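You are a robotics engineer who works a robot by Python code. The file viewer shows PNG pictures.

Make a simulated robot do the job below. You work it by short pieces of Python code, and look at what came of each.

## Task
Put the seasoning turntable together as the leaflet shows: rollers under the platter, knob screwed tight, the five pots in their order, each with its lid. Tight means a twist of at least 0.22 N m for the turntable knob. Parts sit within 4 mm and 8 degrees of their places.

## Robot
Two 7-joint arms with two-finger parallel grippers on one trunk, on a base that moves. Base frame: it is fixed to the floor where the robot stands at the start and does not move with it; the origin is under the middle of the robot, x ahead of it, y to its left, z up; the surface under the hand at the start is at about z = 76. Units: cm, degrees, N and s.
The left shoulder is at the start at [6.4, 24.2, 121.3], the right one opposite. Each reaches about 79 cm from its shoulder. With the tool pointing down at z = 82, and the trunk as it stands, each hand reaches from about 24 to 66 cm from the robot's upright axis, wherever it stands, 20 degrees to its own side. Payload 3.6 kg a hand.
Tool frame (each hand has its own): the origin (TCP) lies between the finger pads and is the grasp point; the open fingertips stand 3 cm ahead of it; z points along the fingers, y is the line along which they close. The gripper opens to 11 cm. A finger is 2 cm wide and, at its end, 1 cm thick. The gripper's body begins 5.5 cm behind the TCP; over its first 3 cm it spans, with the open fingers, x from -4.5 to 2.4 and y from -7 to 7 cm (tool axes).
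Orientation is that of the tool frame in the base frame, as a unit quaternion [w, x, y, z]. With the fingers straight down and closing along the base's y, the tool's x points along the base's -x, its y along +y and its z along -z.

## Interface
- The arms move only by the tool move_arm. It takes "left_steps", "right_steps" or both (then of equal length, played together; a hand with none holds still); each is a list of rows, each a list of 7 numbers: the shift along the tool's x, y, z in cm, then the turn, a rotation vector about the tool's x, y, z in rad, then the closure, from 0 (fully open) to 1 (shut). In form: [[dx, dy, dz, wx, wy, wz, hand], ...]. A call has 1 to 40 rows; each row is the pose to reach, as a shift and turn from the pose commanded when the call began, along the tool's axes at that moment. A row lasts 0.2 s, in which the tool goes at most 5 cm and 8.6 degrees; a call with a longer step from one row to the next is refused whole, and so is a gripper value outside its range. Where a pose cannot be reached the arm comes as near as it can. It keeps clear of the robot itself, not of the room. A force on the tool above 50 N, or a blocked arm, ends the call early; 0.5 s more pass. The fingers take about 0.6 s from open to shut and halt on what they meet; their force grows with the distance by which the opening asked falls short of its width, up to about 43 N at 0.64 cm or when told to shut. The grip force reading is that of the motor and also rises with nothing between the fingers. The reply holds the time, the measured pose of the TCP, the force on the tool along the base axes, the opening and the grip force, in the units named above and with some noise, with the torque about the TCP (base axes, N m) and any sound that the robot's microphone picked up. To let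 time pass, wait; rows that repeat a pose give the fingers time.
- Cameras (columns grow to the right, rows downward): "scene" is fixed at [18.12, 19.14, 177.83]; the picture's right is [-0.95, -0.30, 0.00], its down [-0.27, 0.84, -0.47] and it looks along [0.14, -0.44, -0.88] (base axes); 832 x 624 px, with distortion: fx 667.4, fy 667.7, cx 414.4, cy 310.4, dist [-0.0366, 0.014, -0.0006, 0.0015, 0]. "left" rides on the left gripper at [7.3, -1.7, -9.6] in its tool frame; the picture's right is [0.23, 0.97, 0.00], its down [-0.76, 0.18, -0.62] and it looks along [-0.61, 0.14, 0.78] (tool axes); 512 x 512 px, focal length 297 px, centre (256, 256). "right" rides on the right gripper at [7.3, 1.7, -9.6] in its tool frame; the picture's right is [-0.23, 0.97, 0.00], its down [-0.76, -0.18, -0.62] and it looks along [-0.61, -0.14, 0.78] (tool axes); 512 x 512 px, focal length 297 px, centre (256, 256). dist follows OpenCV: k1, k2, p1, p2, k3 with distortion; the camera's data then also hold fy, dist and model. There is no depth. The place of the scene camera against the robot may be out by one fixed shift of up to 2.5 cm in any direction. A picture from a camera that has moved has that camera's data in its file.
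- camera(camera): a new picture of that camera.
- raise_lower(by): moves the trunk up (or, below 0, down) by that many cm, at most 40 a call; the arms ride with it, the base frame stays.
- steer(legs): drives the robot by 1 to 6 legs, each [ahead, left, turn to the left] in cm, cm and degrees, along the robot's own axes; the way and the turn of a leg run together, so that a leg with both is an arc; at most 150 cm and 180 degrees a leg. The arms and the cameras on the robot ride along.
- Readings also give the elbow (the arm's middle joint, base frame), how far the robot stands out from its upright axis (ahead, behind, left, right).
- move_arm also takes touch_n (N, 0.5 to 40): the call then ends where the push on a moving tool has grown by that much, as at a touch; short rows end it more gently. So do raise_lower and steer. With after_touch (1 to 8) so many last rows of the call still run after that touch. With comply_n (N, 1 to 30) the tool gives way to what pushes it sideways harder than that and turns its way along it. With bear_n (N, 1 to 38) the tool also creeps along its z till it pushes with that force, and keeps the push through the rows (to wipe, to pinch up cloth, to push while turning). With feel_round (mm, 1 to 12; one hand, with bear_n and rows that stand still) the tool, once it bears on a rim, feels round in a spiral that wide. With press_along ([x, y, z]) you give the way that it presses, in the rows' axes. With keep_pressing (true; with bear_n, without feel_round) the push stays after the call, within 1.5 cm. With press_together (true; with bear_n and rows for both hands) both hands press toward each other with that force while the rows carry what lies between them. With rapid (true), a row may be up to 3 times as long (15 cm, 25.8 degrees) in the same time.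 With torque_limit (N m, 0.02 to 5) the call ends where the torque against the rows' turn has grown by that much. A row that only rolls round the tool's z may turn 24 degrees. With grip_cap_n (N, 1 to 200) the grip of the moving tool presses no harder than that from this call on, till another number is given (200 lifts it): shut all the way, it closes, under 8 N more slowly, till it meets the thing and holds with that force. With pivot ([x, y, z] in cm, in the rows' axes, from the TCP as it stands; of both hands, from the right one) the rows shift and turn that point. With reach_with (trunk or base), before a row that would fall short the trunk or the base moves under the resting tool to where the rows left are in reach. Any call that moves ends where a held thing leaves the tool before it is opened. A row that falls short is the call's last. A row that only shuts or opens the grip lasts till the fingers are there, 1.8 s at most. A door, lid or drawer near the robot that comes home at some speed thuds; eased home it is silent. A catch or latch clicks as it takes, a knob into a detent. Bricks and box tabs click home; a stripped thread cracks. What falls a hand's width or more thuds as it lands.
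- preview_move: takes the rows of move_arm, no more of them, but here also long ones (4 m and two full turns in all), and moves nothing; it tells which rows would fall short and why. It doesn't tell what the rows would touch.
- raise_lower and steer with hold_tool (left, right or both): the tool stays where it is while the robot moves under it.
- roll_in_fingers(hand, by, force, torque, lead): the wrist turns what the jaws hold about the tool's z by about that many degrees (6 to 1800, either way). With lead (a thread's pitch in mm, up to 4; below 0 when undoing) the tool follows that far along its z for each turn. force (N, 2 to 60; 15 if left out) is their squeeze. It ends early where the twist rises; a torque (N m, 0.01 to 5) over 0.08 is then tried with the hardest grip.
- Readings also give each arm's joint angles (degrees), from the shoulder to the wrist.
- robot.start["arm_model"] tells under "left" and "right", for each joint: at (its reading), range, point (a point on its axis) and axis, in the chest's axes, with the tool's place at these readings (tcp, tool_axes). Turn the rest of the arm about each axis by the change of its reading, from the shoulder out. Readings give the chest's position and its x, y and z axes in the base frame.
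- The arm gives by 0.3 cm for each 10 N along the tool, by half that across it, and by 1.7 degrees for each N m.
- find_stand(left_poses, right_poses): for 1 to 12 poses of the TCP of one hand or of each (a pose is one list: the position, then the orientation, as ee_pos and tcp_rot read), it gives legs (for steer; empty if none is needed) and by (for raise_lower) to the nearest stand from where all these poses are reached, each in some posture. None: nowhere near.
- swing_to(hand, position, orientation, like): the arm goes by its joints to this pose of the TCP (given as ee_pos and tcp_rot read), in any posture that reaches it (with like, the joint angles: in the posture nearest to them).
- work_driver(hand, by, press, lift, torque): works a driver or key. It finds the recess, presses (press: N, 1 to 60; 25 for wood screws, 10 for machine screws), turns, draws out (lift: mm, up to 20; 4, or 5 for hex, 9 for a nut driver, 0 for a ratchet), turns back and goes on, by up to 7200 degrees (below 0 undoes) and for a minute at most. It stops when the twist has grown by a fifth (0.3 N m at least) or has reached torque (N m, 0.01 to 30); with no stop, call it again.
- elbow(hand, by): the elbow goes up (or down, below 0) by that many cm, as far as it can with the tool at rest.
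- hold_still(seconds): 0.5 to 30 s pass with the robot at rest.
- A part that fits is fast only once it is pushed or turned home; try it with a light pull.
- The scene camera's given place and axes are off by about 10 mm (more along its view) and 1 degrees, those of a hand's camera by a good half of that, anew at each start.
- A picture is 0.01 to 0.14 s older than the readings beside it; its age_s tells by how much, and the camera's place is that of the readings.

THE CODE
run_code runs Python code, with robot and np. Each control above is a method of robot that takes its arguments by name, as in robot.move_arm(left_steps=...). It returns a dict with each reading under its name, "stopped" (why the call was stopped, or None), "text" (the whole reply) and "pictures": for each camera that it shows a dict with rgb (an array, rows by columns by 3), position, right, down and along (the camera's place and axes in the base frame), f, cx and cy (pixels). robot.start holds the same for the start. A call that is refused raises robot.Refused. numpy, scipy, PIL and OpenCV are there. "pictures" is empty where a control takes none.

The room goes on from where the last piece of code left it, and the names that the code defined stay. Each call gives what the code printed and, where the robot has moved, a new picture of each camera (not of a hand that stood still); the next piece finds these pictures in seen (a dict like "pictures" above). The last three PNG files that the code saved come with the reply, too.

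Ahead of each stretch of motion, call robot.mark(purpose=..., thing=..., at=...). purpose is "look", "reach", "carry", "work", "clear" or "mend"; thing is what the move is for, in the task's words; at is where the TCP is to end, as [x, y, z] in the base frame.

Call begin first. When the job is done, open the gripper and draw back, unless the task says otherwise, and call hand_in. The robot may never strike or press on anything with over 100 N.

Request:
begin()

```text
The code runs in /workdir/runs/start0.
time_s: 0.0
left_ee_pos: [40.39, -7.7, 120.48]
left_tcp_rot: [0.0, 0.0, 1.0, 0.001]
left_contact_force: [0.0, 0.5, 0.0]
left_moment: [-0.04, 0.0, 0.03]
left_finger_gap: 11.0
left_grip_force: 0.1
left_joint angles: [127.0, -1.8, -92.1, 79.1, 157.2, -113.4, 118.3]
left_elbow: [33.6, 20.31, 136.73]
right_ee_pos: [31.12, -35.89, 112.5]
right_tcp_rot: [0.0, 0.0, 1.0, 0.001]
right_contact_force: [-0.5, 0.5, -0.1]
right_moment: [0.02, 0.01, 0.01]
right_finger_gap: 11.0
right_grip_force: 0.1
right_joint angles: [72.7, 83.7, -40.9, 133.4, 160.9, -141.6, 106.4]
right_elbow: [12.28, -54.83, 120.82]
trunk travel left (down, up): [-32.9, 43.4]
robot x, y, heading: [-0.01, 0.07, 0.1]
stands out: [46.2, 27.5, 29.7, 61.9]
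chest position: [4.56, 0.1, 121.59]
chest axes: [[0.9924, 0.0, -0.1234], [0.0, 1.0, 0.0002], [0.1234, -0.0002, 0.9924]]
at 0 s; pictures: scene, right, left
```

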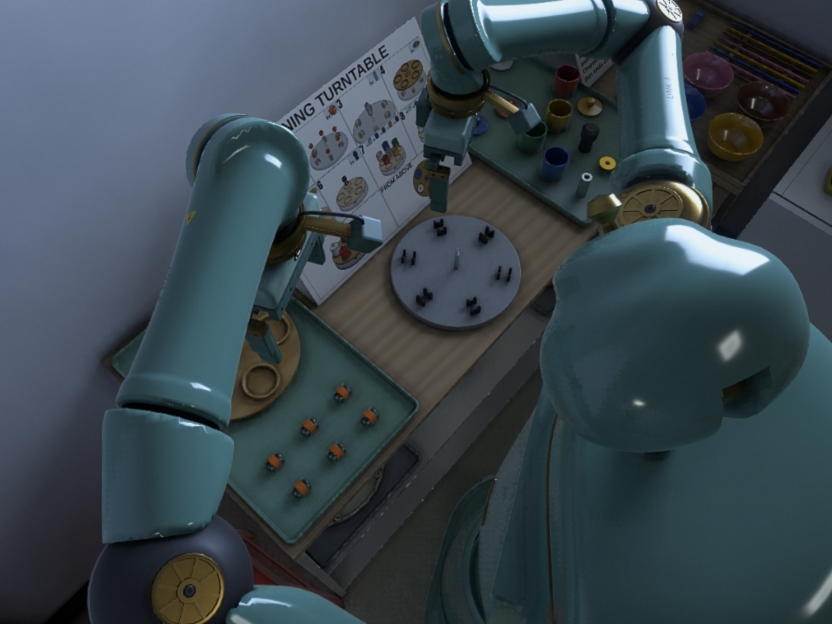

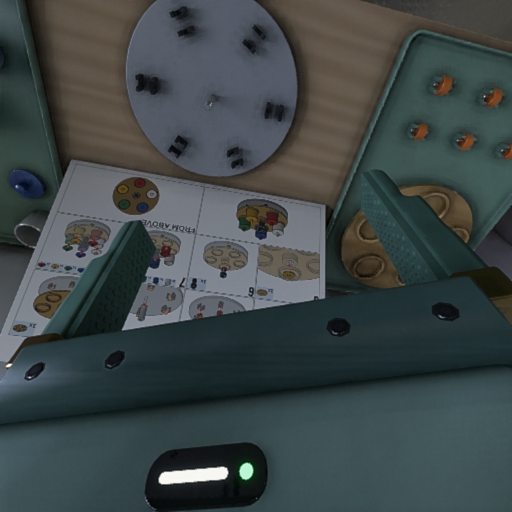

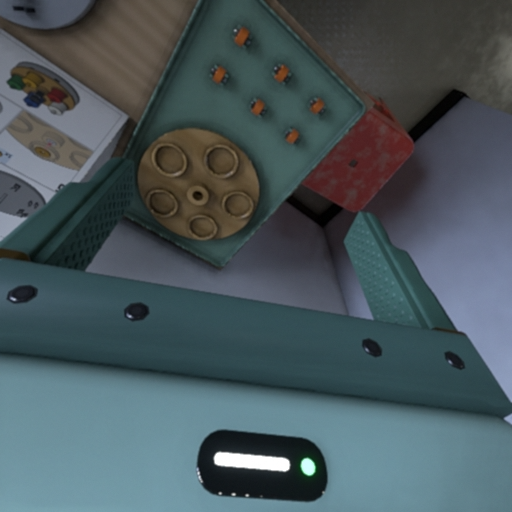

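```python
import cv2, json
from PIL import Image
print(robot.start.keys())
print(robot.start['arm_model'])
P=robot.start['pictures']
for k,v in P.items():
    print(k,{a:(b if a!='rgb' else b.shape) for a,b in v.items()})
def save(rgb,name,box=None,s=1,gamma=1.0):
    im=np.array(rgb)
    if box: im=im[box[1]:box[3],box[0]:box[2]]
    if gamma!=1: im=(255*(im/255.)**gamma).astype(np.uint8)
    if s!=1: im=cv2.resize(im,None,fx=s,fy=s,interpolation=cv2.INTER_CUBIC)
    Image.fromarray(im).save(name)
save(P['scene']['rgb'],'a.png',(260,0,500,320),4,0.8)
save(P['scene']['rgb'],'b.png',(440,0,680,240),4,0.7)
save(P['right']['rgb'][::-1,::-1],'c.png',(172,152,512,372),4,0.8)
```

```text
dict_keys(['stopped', 'text', 'time_s', 'left_ee_pos', 'left_tcp_rot', 'left_contact_force', 'left_moment', 'left_finger_gap', 'left_grip_force', 'left_joint angles', 'left_elbow', 'right_ee_pos', 'right_tcp_rot', 'right_contact_force', 'right_moment', 'right_finger_gap', 'right_grip_force', 'right_joint angles', 'right_elbow', 'trunk travel left (down, up)', 'robot x, y, heading', 'stands out', 'chest position', 'chest axes', 'pictures', 'arm_model'])
{'left': {'at': [127.01, -1.76, -92.09, 79.07, 157.21, -113.44, 118.32], 'range': [[-66.0, 170.0], [-23.0, 147.0], [-147.0, 147.0], [2.0, 144.0], [-164.0, 164.0], [-164.0, 164.0], [-172.0, 172.0]], 'point': [[1.94, 17.4, 0.02], [1.94, 24.2, 0.02], [9.41, 23.91, 5.65], [26.83, 20.33, 18.66], [30.49, 11.7, 21.03], [33.4, -7.62, 22.35], [34.08, -7.62, 16.9]], 'axis': [[0.0, -1.0, 0.0002], [-0.6023, 0.0002, 0.7983], [-0.7979, 0.0307, -0.602], [0.6028, 0.0363, -0.7971], [-0.1487, 0.9866, -0.0675], [-0.8186, 0.4111, 0.4012], [-0.1245, 0.0004, 0.9922]], 'slides': [False, False, False, False, False, False, False], 'tcp': [35.76, -7.63, 3.5], 'tool_axes':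 [[-0.9922, 0.0001, -0.1245], [0.0001, 1.0, -0.0004], [0.1245, -0.0004, -0.9922]]}, 'right': {'at': [72.75, 83.68, -40.89, 133.39, 160.9, -141.61, 106.38], 'range': [[-66.0, 170.0], [-23.0, 147.0], [-147.0, 147.0], [2.0, 144.0], [-164.0, 164.0], [-164.0, 164.0], [-172.0, 172.0]], 'point': [[1.94, -17.34, 0.03], [1.94, -24.14, 0.03], [2.93, -33.45, -0.28], [7.69, -54.94, 0.56], [14.6, -50.13, 5.3], [25.22, -35.73, 13.27], [25.9, -35.74, 7.81]], 'axis': [[0.0, -1.0, 0.0002], [-0.2962, -0.0002, -0.9551], [0.1051, -0.9939, -0.0324], [-0.5238, -0.083, 0.8478], [0.5421, 0.7352, 0.4069], [0.886, 0.245, -0.3938], [0.1238, -0.0012, -0.9923]], 'slides': [False, False, False, False, False, False, False], 'tcp': [27.57, -35.76, -5.58], 'tool_axes': [[-0.9923, -0.0016, -0.1238], [-0.0014, 1.0, -0.0014], [0.1238, -0.0012, -0.9923]]}}
scene {'position': array([ 18.12,  19.14, 177.83]), 'right': array([-0.9527, -0.3039,  0.    ]), 'down': array([-0.2688,  0.8427, -0.4665]), 'along': array([ 0.1418, -0.4444, -0.8845]), 'f': 667.4, 'cx': 414.4, 'cy': 310.4, 'fy': 667.7, 'dist': array([-0.0366,  0.014 , -0.0006,  0.0015,  0.    ]), 'model': 'radial', 'age_s': 0.059, 'rgb': (624, 832, 3)}
right {'position': array([ 23.92, -34.15, 122.06]), 'right': array([ 0.2259,  0.9741, -0.002 ]), 'down': array([ 0.7624, -0.1756,  0.6229]), 'along': array([ 0.6064, -0.1422, -0.7824]), 'f': 296.9, 'cx': 256.0, 'cy': 256.0, 'age_s': 0.045, 'rgb': (512, 512, 3)}
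left {'position': array([ 33.11,  -9.43, 130.11]), 'right': array([-2.275e-01,  9.738e-01,  5.000e-04]), 'down': array([0.761 , 0.1775, 0.624 ]), 'along': array([ 0.6075,  0.1423, -0.7815]), 'f': 296.9, 'cx': 256.0, 'cy': 256.0, 'age_s': 0.02, 'rgb': (512, 512, 3)}
at 0 s; pictures: a.png, b.png, c.png
```

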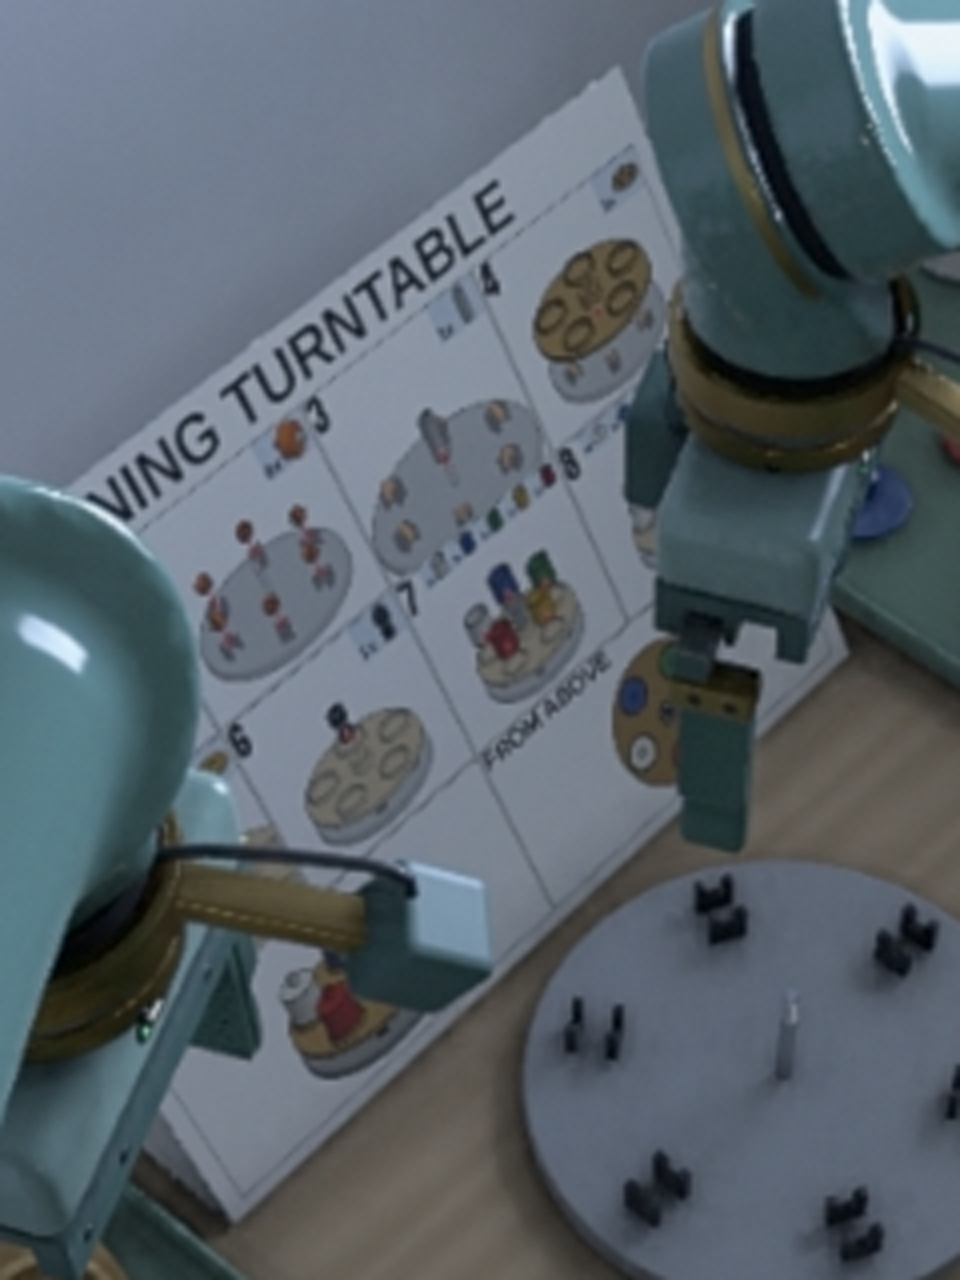

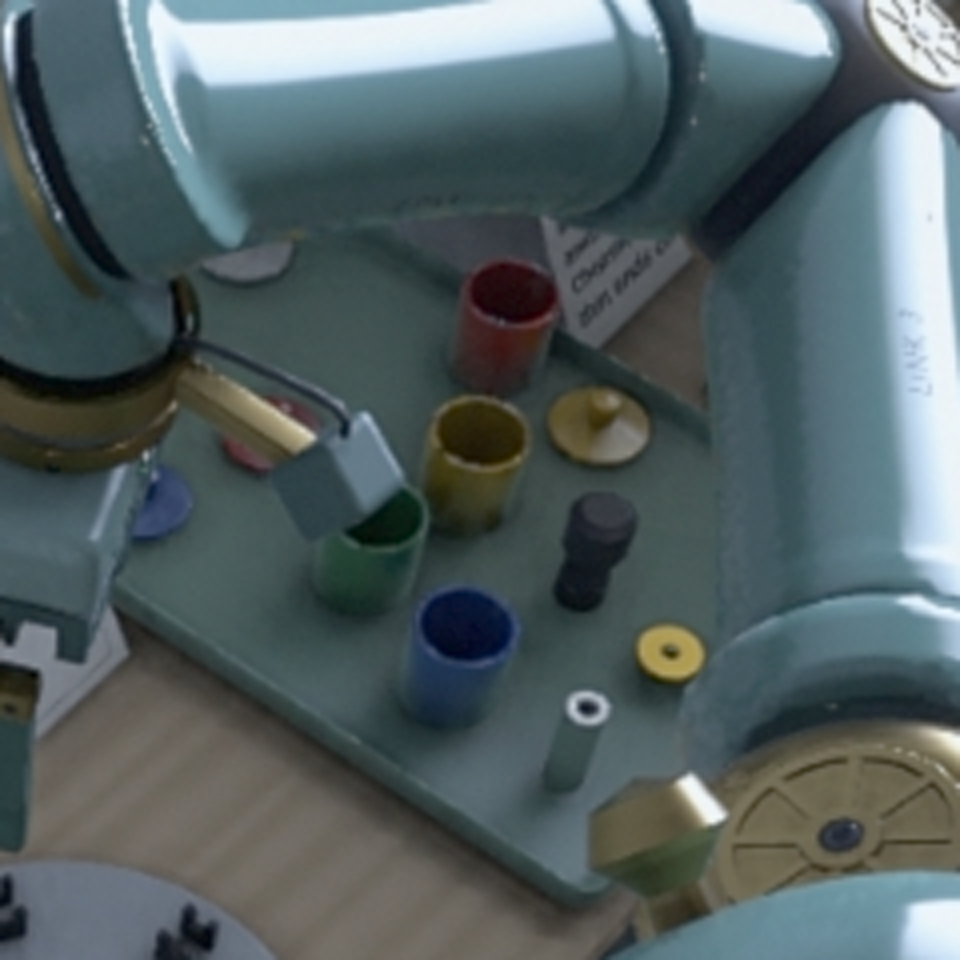

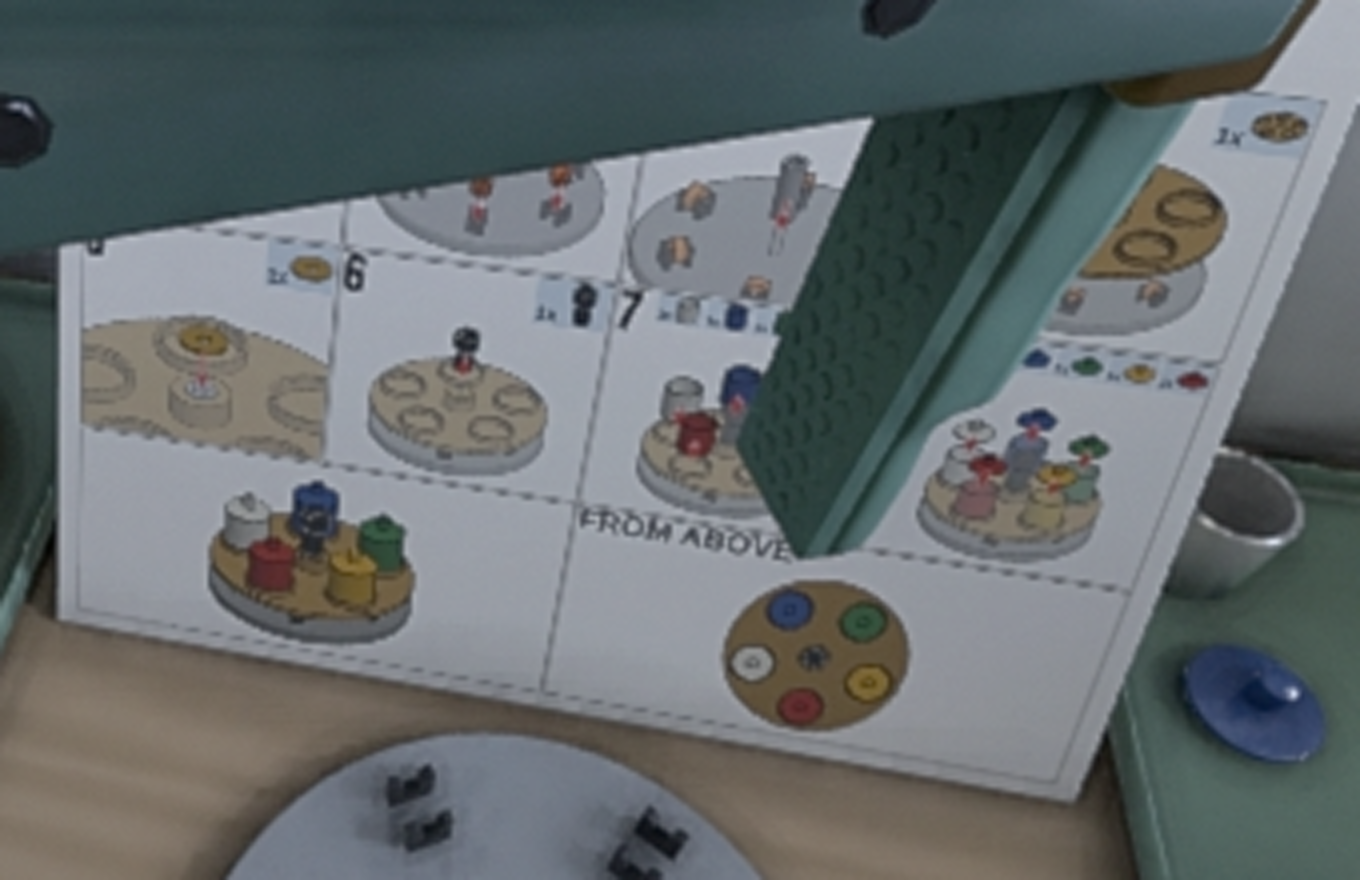

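```python
from scipy.spatial.transform import Rotation as Rot
def ray(p,u,v):
    u=np.atleast_1d(np.array(u,float)); v=np.atleast_1d(np.array(v,float))
    if 'dist' in p:
        K=np.array([[p['f'],0,p['cx']],[0,p['fy'],p['cy']],[0,0,1]])
        xy=cv2.undistortPoints(np.stack([u,v],-1).reshape(-1,1,2),K,np.array(p['dist'])).reshape(-1,2)
        x,y=xy[:,0],xy[:,1]
    else:
        x=(u-p['cx'])/p['f']; y=(v-p['cy'])/p['f']
    d=x[:,None]*p['right']+y[:,None]*p['down']+p['along']
    return d
def onz(p,u,v,z):
    d=ray(p,u,v); t=(z-p['position'][2])/d[:,2]
    r=p['position']+t[:,None]*d
    return r[0] if len(r)==1 else r
def proj(p,X):
    X=np.atleast_2d(np.array(X,float))-p['position']
    x=X@p['right']; y=X@p['down']; z=X@p['along']
    x=x/z;y=y/z
    if 'dist' in p:
        k1,k2,p1,p2,k3=p['dist']; r2=x*x+y*y; g=1+k1*r2+k2*r2**2+k3*r2**3
        x,y=x*g+2*p1*x*y+p2*(r2+2*x*x), y*g+p1*(r2+2*y*y)+2*p2*x*y
    return np.stack([x*p['f']+p['cx'],y*p.get('fy',p['f'])+p['cy']],-1)
def tri(obs):
    A=np.zeros((3,3));b=np.zeros(3)
    for p,u,v in obs:
        d=ray(p,u,v)[0]; d/=np.linalg.norm(d); M=np.eye(3)-np.outer(d,d); A+=M; b+=M@p['position']
    X=np.linalg.solve(A,b)
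    return X,[np.round(proj(p,X)[0]-[u,v],1) for p,u,v in obs]
def top(p,z,x0,x1,y0,y1,s=10,name=None,gamma=0.8,grid=5):
    # picture: up=+x, left=+y
    xs=np.arange(x1,x0,-1/s); ys=np.arange(y1,y0,-1/s)
    X,Y=np.meshgrid(xs,ys,indexing='ij')
    uv=proj(p,np.stack([X.ravel(),Y.ravel(),np.full(X.size,z)],-1)).reshape(X.shape+(2,)).astype(np.float32)
    im=cv2.remap(p['rgb'],uv[...,0],uv[...,1],cv2.INTER_CUBIC)
    im=(255*(im/255.)**gamma).astype(np.uint8).copy()
    if grid:
        for x in np.arange(np.ceil(x0/grid)*grid,x1,grid):
            r=int(round((x1-x)*s)); im[r:r+1,::4]=(255,255,0); cv2.putText(im,'%g'%x,(2,r-2),0,0.4,(255,255,0),1)
        for y in np.arange(np.ceil(y0/grid)*grid,y1,grid):
            c=int(round((y1-y)*s)); im[::4,c:c+1]=(255,255,0); cv2.putText(im,'%g'%y,(c+2,12),0,0.4,(255,255,0),1)
    if name: Image.fromarray(im).save(name)
    return im
top(P['scene'],76,-20,80,-100,30,8,'a.png',grid=10)
top(P['right'],76,10,70,-70,10,12,'b.png')
top(P['left'],76,10,80,-50,30,12,'c.png');
```

```text
at 0 s; pictures: a.png, b.png, c.png
```

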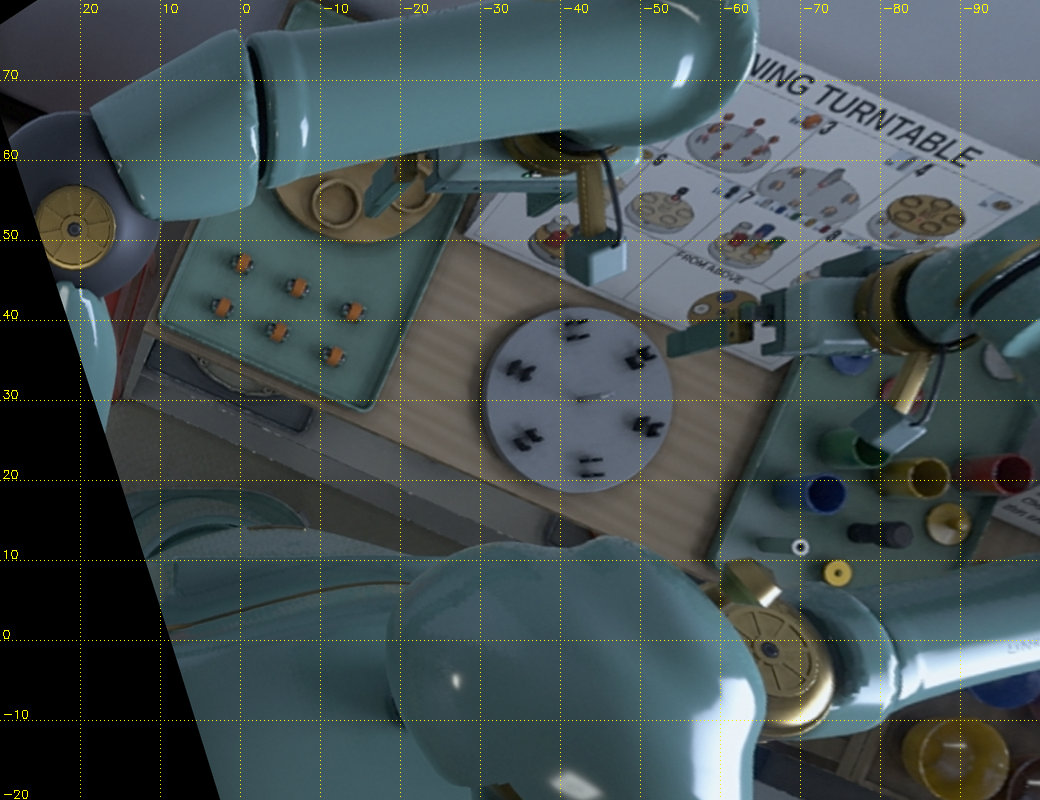

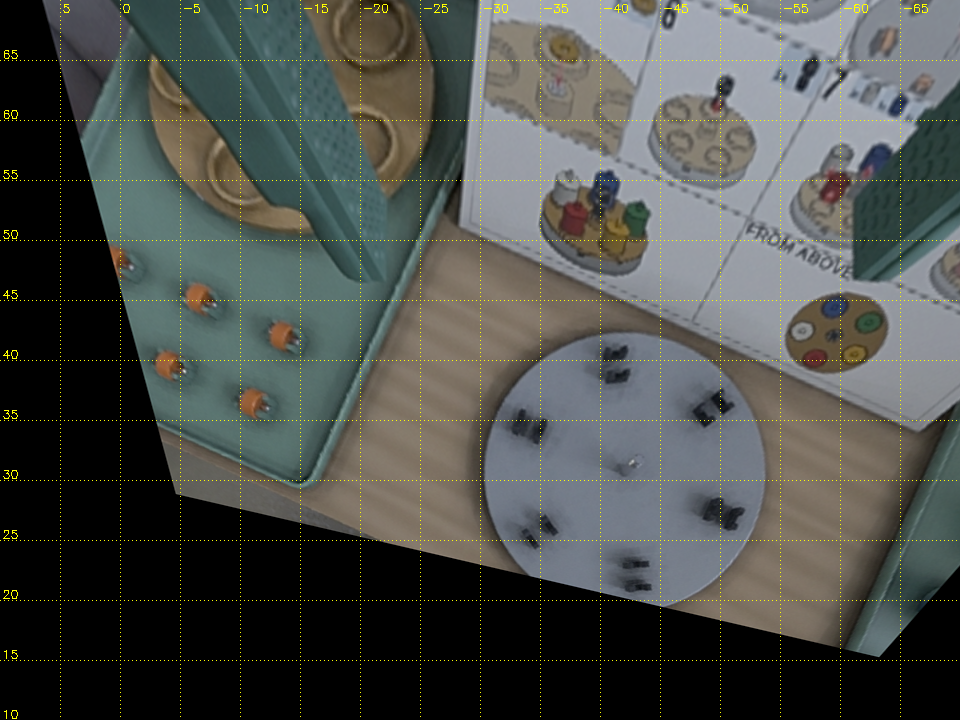

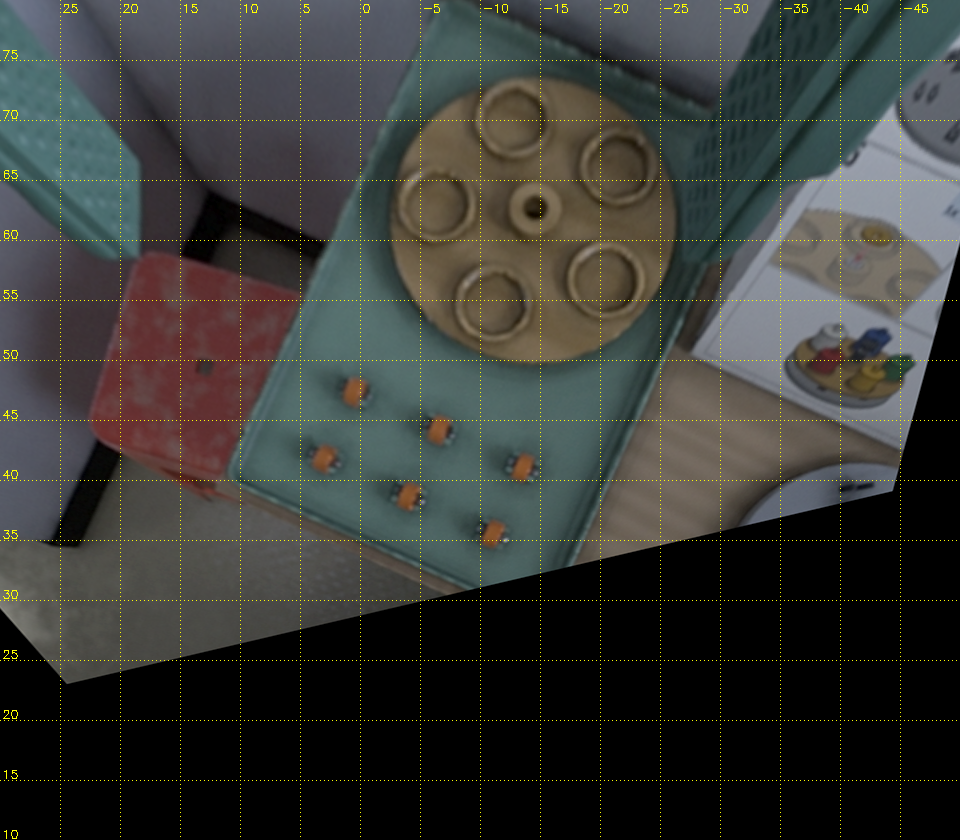

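```python
def shot(cam,n=4):
    ps=[robot.camera(camera=cam)['pictures'][cam] for i in range(n)]
    p=dict(ps[-1]); p['rgb']=np.mean([q['rgb'] for q in ps],0).round().astype(np.uint8)
    for k in ('position','right','down','along'): p[k]=np.mean([q[k] for q in ps],0)
    return p
S0=shot('scene',6);R0=shot('right',6);L0=shot('left',6)
save(S0['rgb'],'a.png',(250,370,400,510),7,0.7)
save(S0['rgb'],'b.png',(380,205,530,335),7,0.7)
save(R0['rgb'],'c.png',(120,0,310,185),6,0.7)
```

```text
at 0 s; pictures: a.png, b.png, c.png
```

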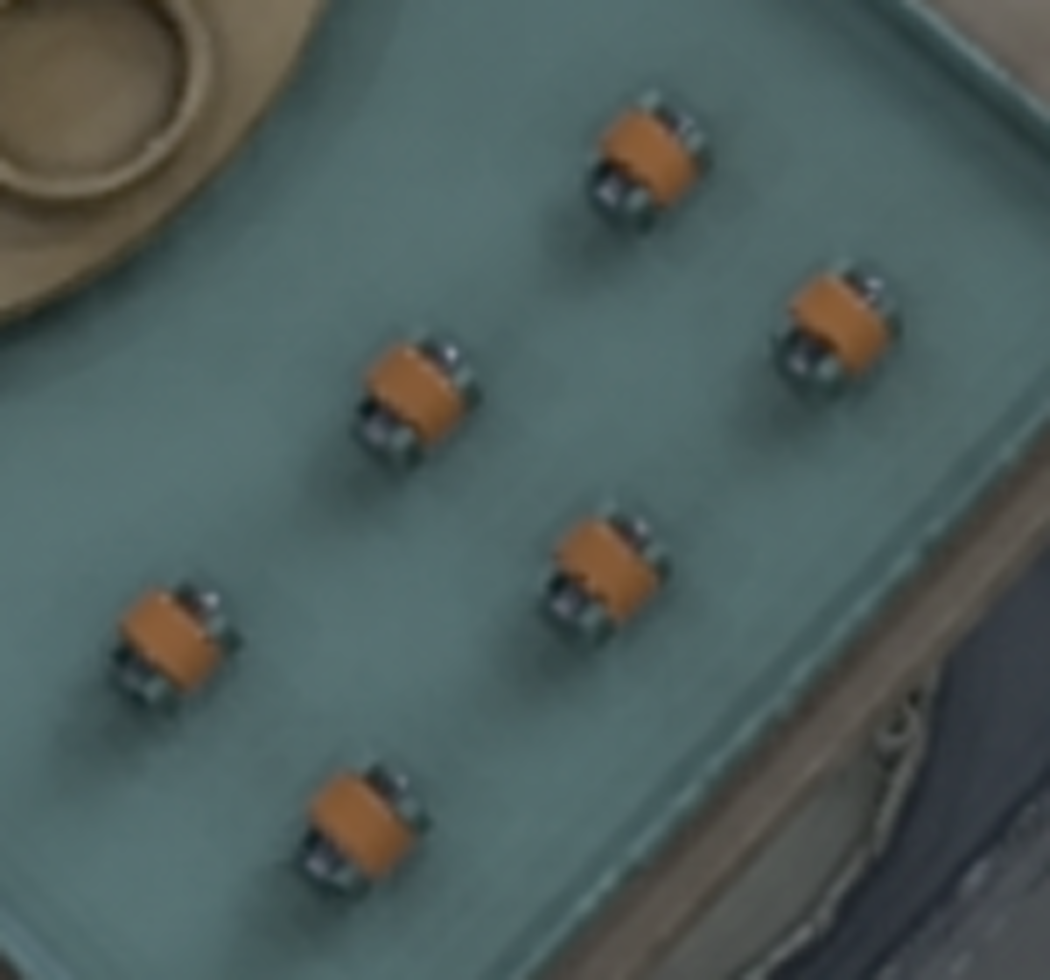

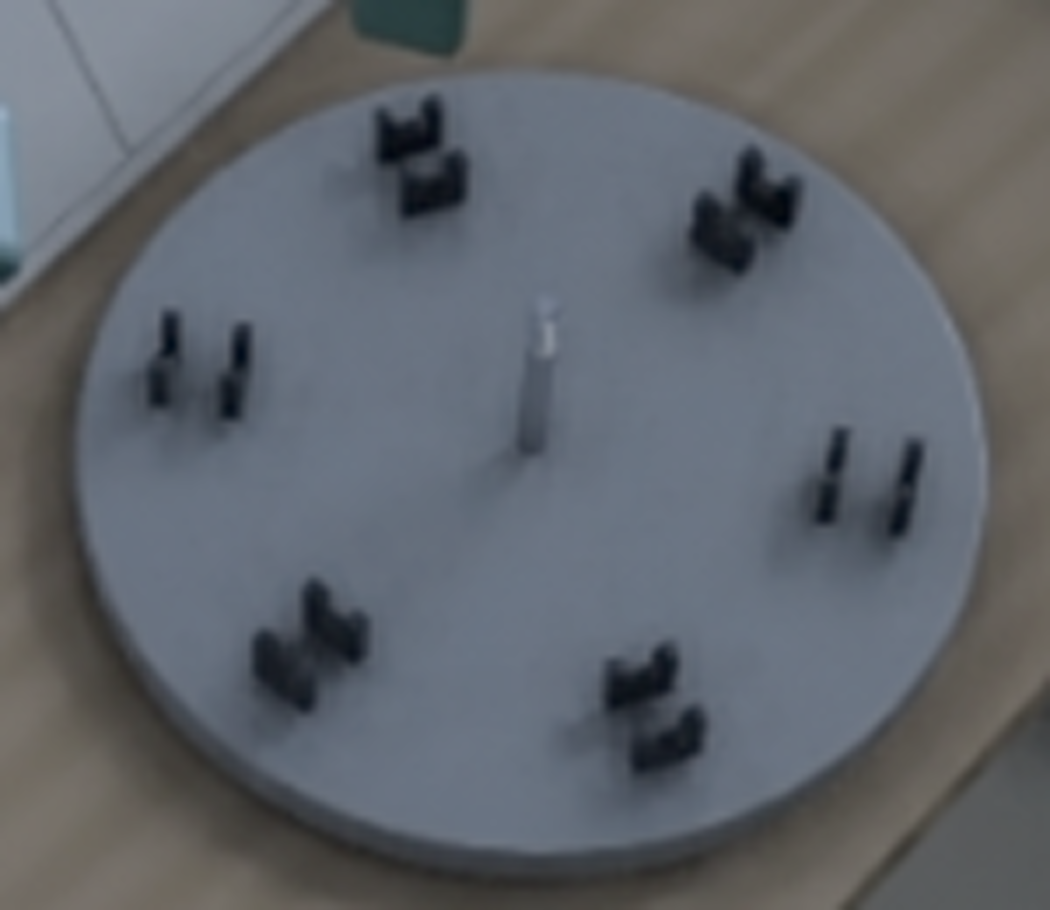

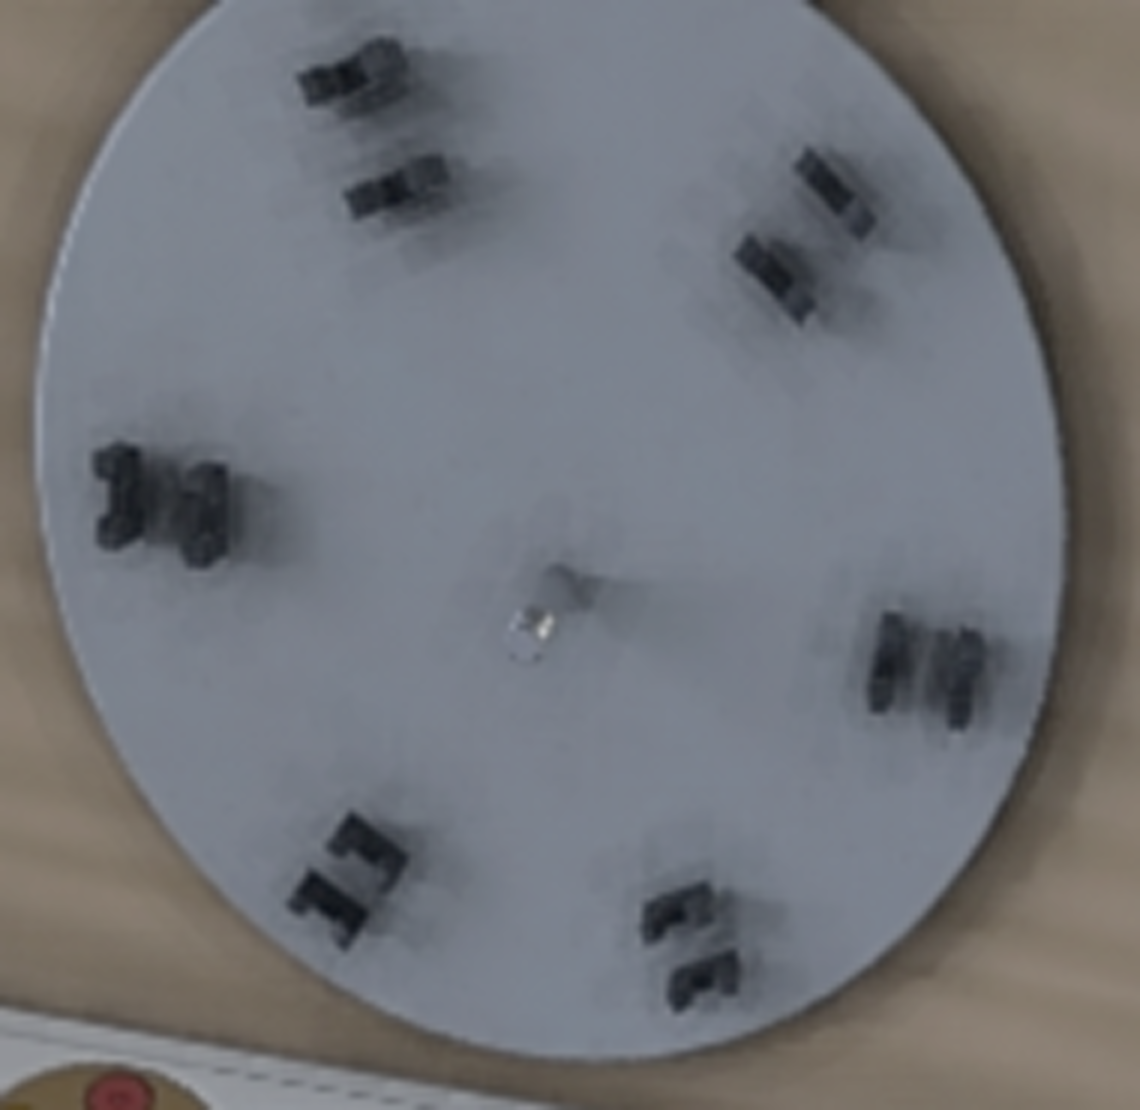

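```python
def Rdown(yaw):
    # fingers down; yaw=0: tool x along -x, y along +y
    return Rot.from_euler('z',yaw,degrees=True).as_matrix()@np.diag([-1.,1,-1])
def q_of(R):
    q=Rot.from_matrix(R).as_quat(); return [q[3],q[0],q[1],q[2]]
def R_of(q): return Rot.from_quat([q[1],q[2],q[3],q[0]]).as_matrix()
def pose(p,yaw): return [float(x) for x in list(p)+q_of(Rdown(yaw))]
H=-23.5
fv=np.array([np.cos(np.radians(H)),np.sin(np.radians(H))]); lv=np.array([-fv[1],fv[0]])
def fl(p): return np.round([p[0]*fv[0]+p[1]*fv[1],p[0]*lv[0]+p[1]*lv[1]],1)
def xy(f,l): return f*fv+l*lv
# triangulate a few things
print('post foot',tri([(S0,380+532/7,205+445/7),(R0,120+570/6,585/6)]))
print('post top',tri([(S0,380+547/7,205+310/7),(R0,120+525/6,640/6)]))
for n,(u,v) in dict(sleeve=(440+565/4,775/4),washer=(440+670/4,655/4),knob=(440+580/4,590/4),blue=(440+447/4,695/4),green=(440+360/4,580/4),yel=(440+468/4,500/4),red=(440+497/4,365/4),ylid=(440+598/4,428/4),wlid=(440+248/4,255/4),rlid=(440+270/4,435/4),blid=(440+150/4,505/4)).items():
    X=onz(S0,u,v,76); print(n,X.round(1),fl(X))
X=onz(R0,33,232,82);print('white pot',X,fl(X))
X=onz(R0,25,185,76.5);print('blue lid',X,fl(X))
print('roller',tri([(S0,250+648/7,370+155/7),(R0,418,131),(L0,218,74)]))
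Lp=[pose([47,0,81],H+90),pose([36,-11,81],H+90),pose([61.5,-14.5,82],H),pose([31,-42,90],H),pose([22,-43,82],0),pose([39.5,-41,82],0),pose([26,-50,82],60)]
Rp=[pose([11.5,-66,83],H),pose([31,-42,90],H),pose([35,-95,81],H),pose([21,-91,83],H),pose([44,-77,83],H)]
print(robot.find_stand(left_poses=Lp,right_poses=Rp))
print(robot.find_stand(left_poses=Lp,right_poses=Rp[:2]))
print(robot.find_stand(right_poses=Rp))
```

```text
post foot (array([ 30.18397346, -41.395781  ,  77.64237651]), [array([-2.3, -1. ]), array([-0.7, -3.7])])
post top (array([ 30.11508011, -41.59645017,  83.52168828]), [array([-1.9, -0.9]), array([-0.6, -3.3])])
sleeve [ 11.8 -65.6  76. ] [ 37.  -55.4]
washer [  8.3 -74.4  76. ] [ 37.3 -64.9]
knob [ 13.3 -77.2  76. ] [ 42.9 -65.5]
blue [ 18.2 -68.6  76. ] [ 44.  -55.7]
green [ 23.8 -74.4  76. ] [ 51.5 -58.7]
yel [ 19.8 -81.3  76. ] [ 50.6 -66.6]
red [ 20.3 -91.   76. ] [ 54.9 -75.4]
ylid [ 14.4 -88.2  76. ] [ 48.4 -75.2]
wlid [ 34.7 -94.9  76. ] [ 69.7 -73.2]
rlid [ 30.5 -82.5  76. ] [ 60.8 -63.5]
blid [ 35.1 -76.   76. ] [ 62.5 -55.7]
white pot [ 41.99694357 -75.57849746  82.        ] [ 68.7 -52.6]
blue lid [ 36.08769717 -76.19638779  76.5       ] [ 63.5 -55.5]
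roller (array([ 41.11739986, -13.89882022,  76.74004169]), [array([-1.8, -0.2]), array([ 1.6, -3.9]), array([-2.1,  1. ])])
{'stopped': None, 'text': 'legs: None\nby: None', 'legs': None, 'by': None, 'pictures': {}}
{'stopped': None, 'text': 'legs: [[0.0, -7.5, 0.0], [0.0, 0.0, -60.0]]\nby: 0.0', 'legs': [[0.0, -7.5, 0.0], [0.0, 0.0, -60.0]], 'by': 0.0, 'pictures': {}}
{'stopped': None, 'text': 'legs: [[-7.5, -30.0, 0.0], [0.0, 0.0, 15.0]]\nby: 0.0', 'legs': [[-7.5, -30.0, 0.0], [0.0, 0.0, 15.0]], 'by': 0.0, 'pictures': {}}
at 0 s; pictures: scene
```

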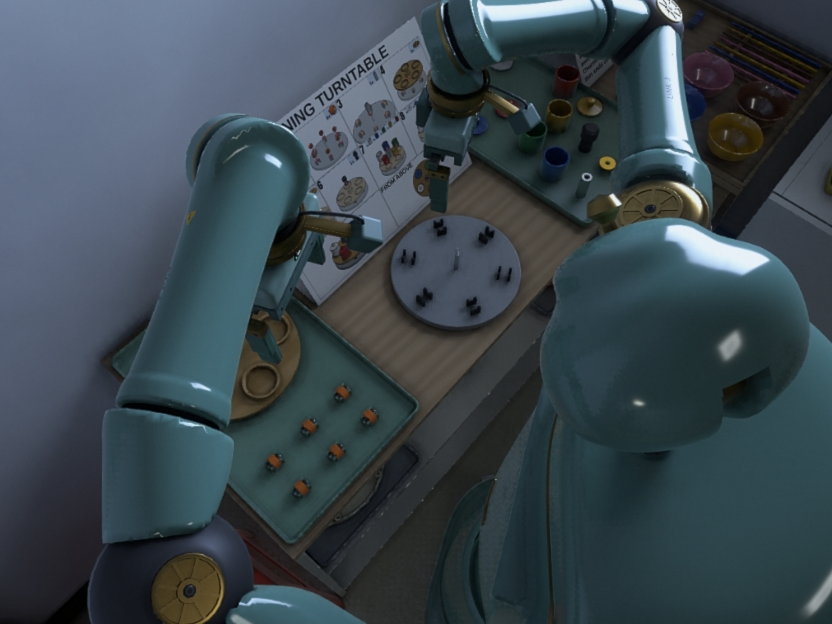

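```python
r=robot.camera(camera='right'); print(r.keys()); print(r['text'])
print(np.array([robot.camera(camera='right')['pictures']['right']['position'] for i in range(5)]))
for uv in [(410,135),(462,97),(325,225),(290,200)]:
    X=onz(L0,*uv,0); print('wall',X.round(1),fl(X))
# leaflet points
def cR(x,y): return (511-(172+x/4), 511-(152+y/4))
for n,s,r_ in [('BR',(260+848/4,655/4),cR(1078,800)),('BL',(260+236/4,1222/4),cR(57,620)),('6',(260+240/4,742/4),cR(353,272)),('7',(260+408/4,600/4),cR(630,308)),('4icon',(260+625/4,177/4),cR(1280,127))]:
    X,e=tri([(S0,*s),(R0,*r_)]); print(n,X.round(1),fl(X),e)
def rows_to(p0,R0_,wps):
    out=[]
    for p,R,g in wps:
        d=R0_.T@(np.array(p,float)-p0); w=Rot.from_matrix(R0_.T@R).as_rotvec()
        out.append([float(x) for x in list(d)+list(w)+[g]])
    return out
p0=np.array(robot.start['right_ee_pos']);Rr=R_of(robot.start['right_tcp_rot'])
for wps in [[([36,-11,92],66),([36,-11,80],66),([47.5,0,80],66),([42,3,80],66),([42,3,88],66),([22,-43,88],5),([22,-43,82],5),([39.5,-41,82],5),([26,-50,82],65),([35,-49,82],125),([26,-35,82],125)],
            [([35,-49,88],-55),([26,-35,82],-55),([11.8,-65.6,82],-55),([11.8,-65.6,82],0),([61.5,-14.5,90],0),([61.5,-14.5,80.5],0)]]:
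    print(robot.preview_move(right_steps=rows_to(p0,Rr,[(p,Rdown(y),0) for p,y in wps]))['text'])
```

```text
dict_keys(['stopped', 'text', 'taken', 'pictures'])
taken
[[ 23.92 -34.15 122.06]
 [ 23.92 -34.15 122.06]
 [ 23.92 -34.15 122.06]
 [ 23.92 -34.15 122.06]
 [ 23.92 -34.15 122.06]]
wall [55.6 62.8  0. ] [26.  79.8]
wall [38.  74.9  0. ] [ 5.  83.9]
wall [106.1  44.4   0. ] [79.6 83. ]
wall [96.5 22.5  0. ] [79.5 59.1]
BR [ 33.9 -66.9  75.6] [ 57.7 -47.8] [array([-0.8, -1.1]), array([ 0.2, -1.7])]
BL [ 50.8 -28.1  75.8] [57.8 -5.5] [array([-1.2, -1.2]), array([ 0.4, -1.7])]
6 [ 53.8 -41.8  91.2] [ 66.1 -16.9] [array([-0.4, -1.2]), array([ 0.7, -1.2])]
7 [ 49.8 -50.9  91.3] [ 66.  -26.9] [array([-0.2, -1.2]), array([ 0.9, -1.2])]
4icon [ 46.  -69.   99.2] [ 69.7 -45. ] [array([-0.1,  0.1]), array([-0.3,  0.1])]
every row is in reach
every row is in reach
at 0 s; pictures: scene
```

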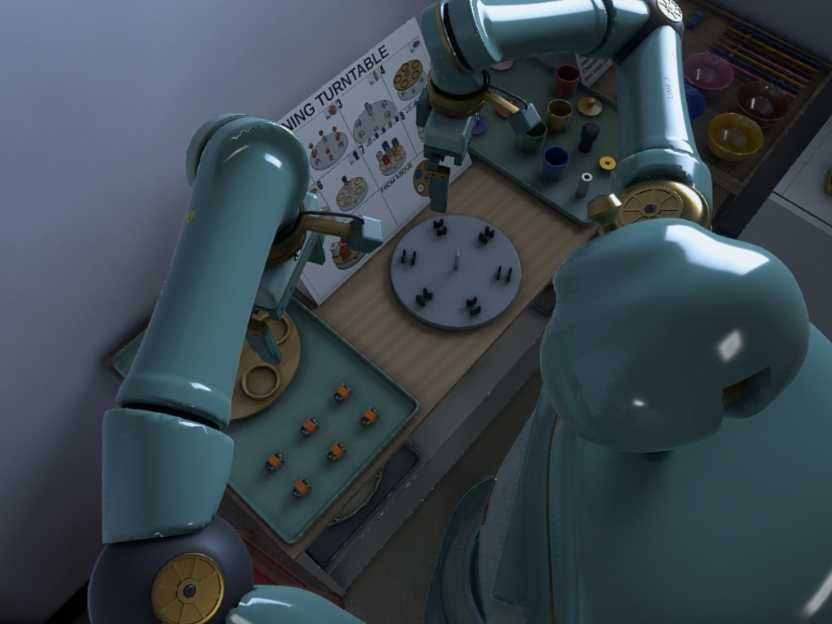

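```python
from scipy.spatial.transform import Slerp
ST={h:dict(p=np.array(robot.start[h+'_ee_pos']),R=Rdown(0),g=0.0) for h in ('left','right')}
LOG=[]; last=robot.start
def yaw_of(R): return np.degrees(np.arctan2(-R[1,0],-R[0,0]))
def G(gap): return float(np.clip(1-gap/11.,0,1))
def plan(h,wps,v=4.0,w=7.5,n=None,blend=4.0):
    """wps: list of (pos, R or yaw, closure or None); rounded corners, eased ends"""
    s=ST[h]; Ps=[s['p']];Rs=[s['R']];gs=[s['g']]
    for p,R,g in wps:
        Ps.append(np.array(p,float)); Rs.append(Rs[-1] if R is None else (Rdown(R) if np.isscalar(R) else R)); gs.append(gs[-1] if g is None else g)
    Ps=np.array(Ps); rv=[0.]
    L=[max(np.linalg.norm(Ps[i+1]-Ps[i])/v,np.degrees(np.linalg.norm(Rot.from_matrix(Rs[i].T@Rs[i+1]).as_rotvec()))/w,1e-3) for i in range(len(Ps)-1)]
    T=np.r_[0,np.cumsum(L)]; sl=Slerp(T,Rot.from_matrix(Rs))
    def at(t):
        p=np.array([np.interp(t,T,Ps[:,k]) for k in range(3)])
        for i in range(1,len(Ps)-1):
            b=min(blend/v,L[i-1]/2,L[i]/2)
            if abs(t-T[i])<b:
                a=(t-T[i]+b)/(2*b); A=Ps[i]+(Ps[i-1]-Ps[i])*b/L[i-1]; B=Ps[i]+(Ps[i+1]-Ps[i])*b/L[i]
                p=(1-a)**2*A+2*a*(1-a)*Ps[i]+a*a*B
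        return p,sl(np.clip(t,0,T[-1])).as_matrix(),float(np.interp(t,T,gs))
    N=n or max(2,int(np.ceil(T[-1]+1.0)))
    sp=np.ones(N); 
    if N>=3: sp[0]=0.55; sp[-1]=0.45
    ts=np.cumsum(sp)/sp.sum()*T[-1]
    return [at(t) for t in ts]
def note(r):
    global last
    last=r
    for cam in ('right','left'):
        if cam in r.get('pictures',{}):
            r['pictures'][cam]['tp']=np.array(r[cam+'_ee_pos']); r['pictures'][cam]['tR']=R_of(r[cam+'_tcp_rot']); r['pictures'][cam]['gap']=r[cam+'_finger_gap']
def brief(r,hs=('right',)):
    for h in hs:
        R=R_of(r[h+'_tcp_rot'])
        print(h,'t',r['time_s'],'p',r[h+'_ee_pos'],'cmd',ST[h]['p'].round(2),'yaw %.1f'%yaw_of(R),'zax',R[:2,2].round(3),'F',r[h+'_contact_force'],'M',r[h+'_moment'],'gap',r[h+'_finger_gap'],'gf',r[h+'_grip_force'],'stop:',r['stopped'])
    extra=[l for l in r['text'].split('\n') if not any(l.startswith(k) for k in ('time_s','left_','right_','trunk','robot x','stands','chest'))]
    if extra: print('  |',' / '.join(extra))
def run(right=None,left=None,**kw):
    a={}
    for h,t in (('right',right),('left',left)):
        if t is not None: a[h+'_steps']=rows_to(ST[h]['p'],ST[h]['R'],t)
    r=robot.move_arm(**a,**kw); note(r)
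    for h,t in (('right',right),('left',left)):
        if t is not None:
            ST[h]['g']=t[-1][2]
            if r['stopped'] or kw.get('bear_n') or kw.get('comply_n'):
                ST[h]['p']=np.array(r[h+'_ee_pos']); 
                ST[h]['R']=R_of(r[h+'_tcp_rot']) if (kw.get('torque_limit') or kw.get('comply_n')) else t[-1][1]
            else: ST[h]['p']=np.array(t[-1][0]); ST[h]['R']=t[-1][1]
    brief(r,[h for h,t in (('right',right),('left',left)) if t is not None])
    return r
PIC={}
def snap(name,cam='right',n=4):
    p=shot(cam,n)
    if cam!='scene':
        p['tp']=np.array(last[cam+'_ee_pos']); p['tR']=R_of(last[cam+'_tcp_rot']); p['gap']=last[cam+'_finger_gap']
    PIC[name]=p; return p
R0['tp']=np.array(robot.start['right_ee_pos']);R0['tR']=R_of(robot.start['right_tcp_rot']);R0['gap']=11.0;PIC['r0']=R0
tl=plan('left',[([31,25,118],0,0)])
tr=plan('right',[([33,-25,97],35,G(7))],n=len(tl))
print(len(tl),robot.preview_move(left_steps=rows_to(ST['left']['p'],ST['left']['R'],tl),right_steps=rows_to(ST['right']['p'],ST['right']['R'],tr))['text'])
robot.mark(purpose='reach',thing='roller 1',at=[35.7,-11,80])
r=run(right=tr,left=tl); print(r['text'])
snap('r1'); S1=snap('s1','scene')
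```

```text
10 every row is in reach
right t 2.7 p [33.04, -24.97, 96.88] cmd [ 33. -25.  97.] yaw 35.2 zax [0.002 0.001] F [0.4, 0.0, 0.5] M [-0.01, 0.03, -0.02] gap 6.98 gf 0.0 stop: None
left t 2.7 p [31.21, 25.06, 118.04] cmd [ 31.  25. 118.] yaw -0.0 zax [0.    0.002] F [-0.6, 0.5, -0.2] M [-0.04, -0.02, 0.03] gap 11.0 gf 0.0 stop: None
  | left joints allow a turn about the tool's z of: [280.0, -80.0] / right joints allow a turn about the tool's z of: [100.0, -270.0]
time_s: 2.7
left_ee_pos: [31.21, 25.06, 118.04]
left_tcp_rot: [0.0, 0.0, 1.0, 0.001]
left_contact_force: [-0.6, 0.5, -0.2]
left_moment: [-0.04, -0.02, 0.03]
left_finger_gap: 11.0
left_grip_force: 0.0
left_joint angles: [133.6, 63.9, -94.4, 133.1, 164.2, -123.5, 114.2]
left_elbow: [19.6, 51.22, 130.98]
right_ee_pos: [33.04, -24.97, 96.88]
right_tcp_rot: [0.001, -0.302, 0.953, 0.0]
right_contact_force: [0.4, 0.0, 0.5]
right_moment: [-0.01, 0.03, -0.02]
right_finger_gap: 6.98
right_grip_force: 0.0
right_joint angles: [47.1, 58.5, -46.1, 137.9, 122.8, -134.9, 82.2]
right_elbow: [19.72, -49.52, 108.7]
left joints allow a turn about the tool's z of: [280.0, -80.0]
right joints allow a turn about the tool's z of: [100.0, -270.0]
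trunk travel left (down, up): [-32.9, 43.4]
robot x, y, heading: [-0.01, 0.07, 0.1]
stands out: [38.8, 27.5, 57.1, 56.9]
chest position: [4.57, 0.13, 121.56]
chest axes: [[0.9923, 0.0, -0.1237], [0.0, 1.0, 0.0], [0.1237, 0.0, 0.9923]]
at 3 s; pictures: scene, right, left
```

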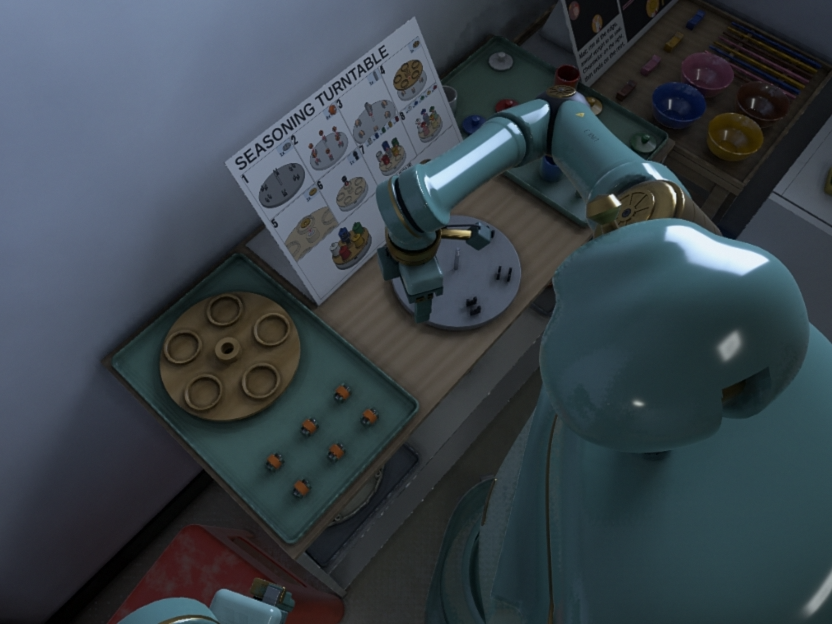

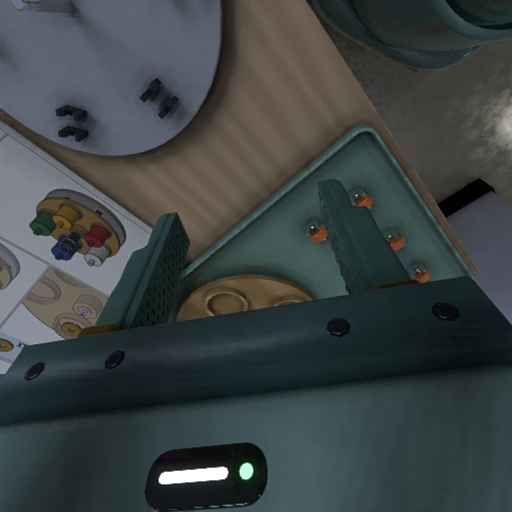

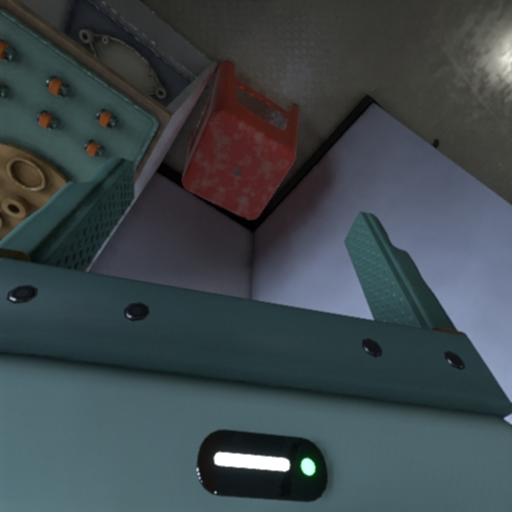

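```python
def orange(p,minA=15):
    im=p['rgb'].astype(float); r,g,b=im[...,0],im[...,1],im[...,2]
    m=((r-g)>0.27*r)&(r>50)&((g-b)>0.10*r)&(g>0.35*r)
    n,lab,st,c=cv2.connectedComponentsWithStats(m.astype(np.uint8))
    return [(c[i],st[i,4]) for i in range(1,n) if st[i,4]>=minA]
for nm,p in (('S',S1),('L0',L0),('R0',R0),('r1',PIC['r1'])):
    print(nm)
    for c,a in orange(p,40):
        X=onz(p,c[0],c[1],77.2); print('  ',c.round(1),a,X.round(2),fl(X))
# rectify leaflet
def rect_leaf(p,s=24):
    ls=np.arange(-4,-49,-1/s); ts=np.arange(33,-1,-1/s)
    T,Lq=np.meshgrid(ts,ls,indexing='ij')
    f=57.7+T*np.sin(np.radians(28)); z=75.7+T*np.cos(np.radians(28))
    X=np.stack([f*fv[0]+Lq*lv[0],f*fv[1]+Lq*lv[1],z],-1)
    uv=proj(p,X.reshape(-1,3)).reshape(T.shape+(2,)).astype(np.float32)
    return cv2.remap(p['rgb'],uv[...,0],uv[...,1],cv2.INTER_CUBIC)
save(rect_leaf(S1),'a.png',gamma=0.7)
save(PIC['r1']['rgb'],'b.png',(130,160,440,330),4,0.7)
save(PIC['r1']['rgb'],'c.png',(0,0,230,170),5,0.7)
```

```text
S
   [342.6 391.9] 91 [ 40.74 -13.85  77.2 ] [42.9  3.5]
   [369.7 415.6] 92 [ 35.27 -11.43  77.2 ] [36.9  3.6]
   [308.9 425.6] 95 [43.8  -6.96 77.2 ] [42.9 11.1]
   [336.4 450.5] 102 [38.29 -4.55 77.2 ] [36.9 11.1]
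   [274.  460.9] 98 [46.82 -0.1  77.2 ] [43.  18.6]
   [301.2 487.2] 107 [41.34  2.34 77.2 ] [37.  18.6]
L0
   [241.4  36.4] 161 [ 35.48 -11.    77.2 ] [36.9  4.1]
   [218.8  74.4] 130 [ 40.87 -13.44  77.2 ] [42.8  4. ]
   [281.4  73.5] 133 [38.57 -4.13 77.2 ] [37.  11.6]
   [316.8 106.1] 107 [41.63  2.74 77.2 ] [37.1 19.1]
   [257.6 107. ] 114 [43.96 -6.6  77.2 ] [42.9 11.5]
   [292.4 136.1] 96 [47.05  0.3  77.2 ] [43. 19.]
R0
   [444.1  85.5] 201 [ 36.16 -11.52  77.2 ] [37.8  3.9]
   [493.8  97.8] 192 [39.24 -4.74 77.2 ] [37.9 11.3]
   [420.2 131.5] 149 [ 41.59 -13.96  77.2 ] [43.7  3.8]
   [466.2 141.8] 142 [44.66 -7.19 77.2 ] [43.8 11.2]
   [508.1 152.7] 82 [47.81 -0.7  77.2 ] [44.1 18.4]
r1
   [364.6 201.5] 148 [ 36.25 -10.81  77.2 ] [37.6  4.5]
   [319.  234.4] 172 [ 42.   -13.28  77.2 ] [43.8  4.6]
   [396.4 242.8] 143 [39.53 -3.9  77.2 ] [37.8 12.2]
   [422.6 276.5] 130 [42.76  2.98 77.2 ] [38.  19.8]
at 3 s; pictures: a.png, b.png, c.png
```

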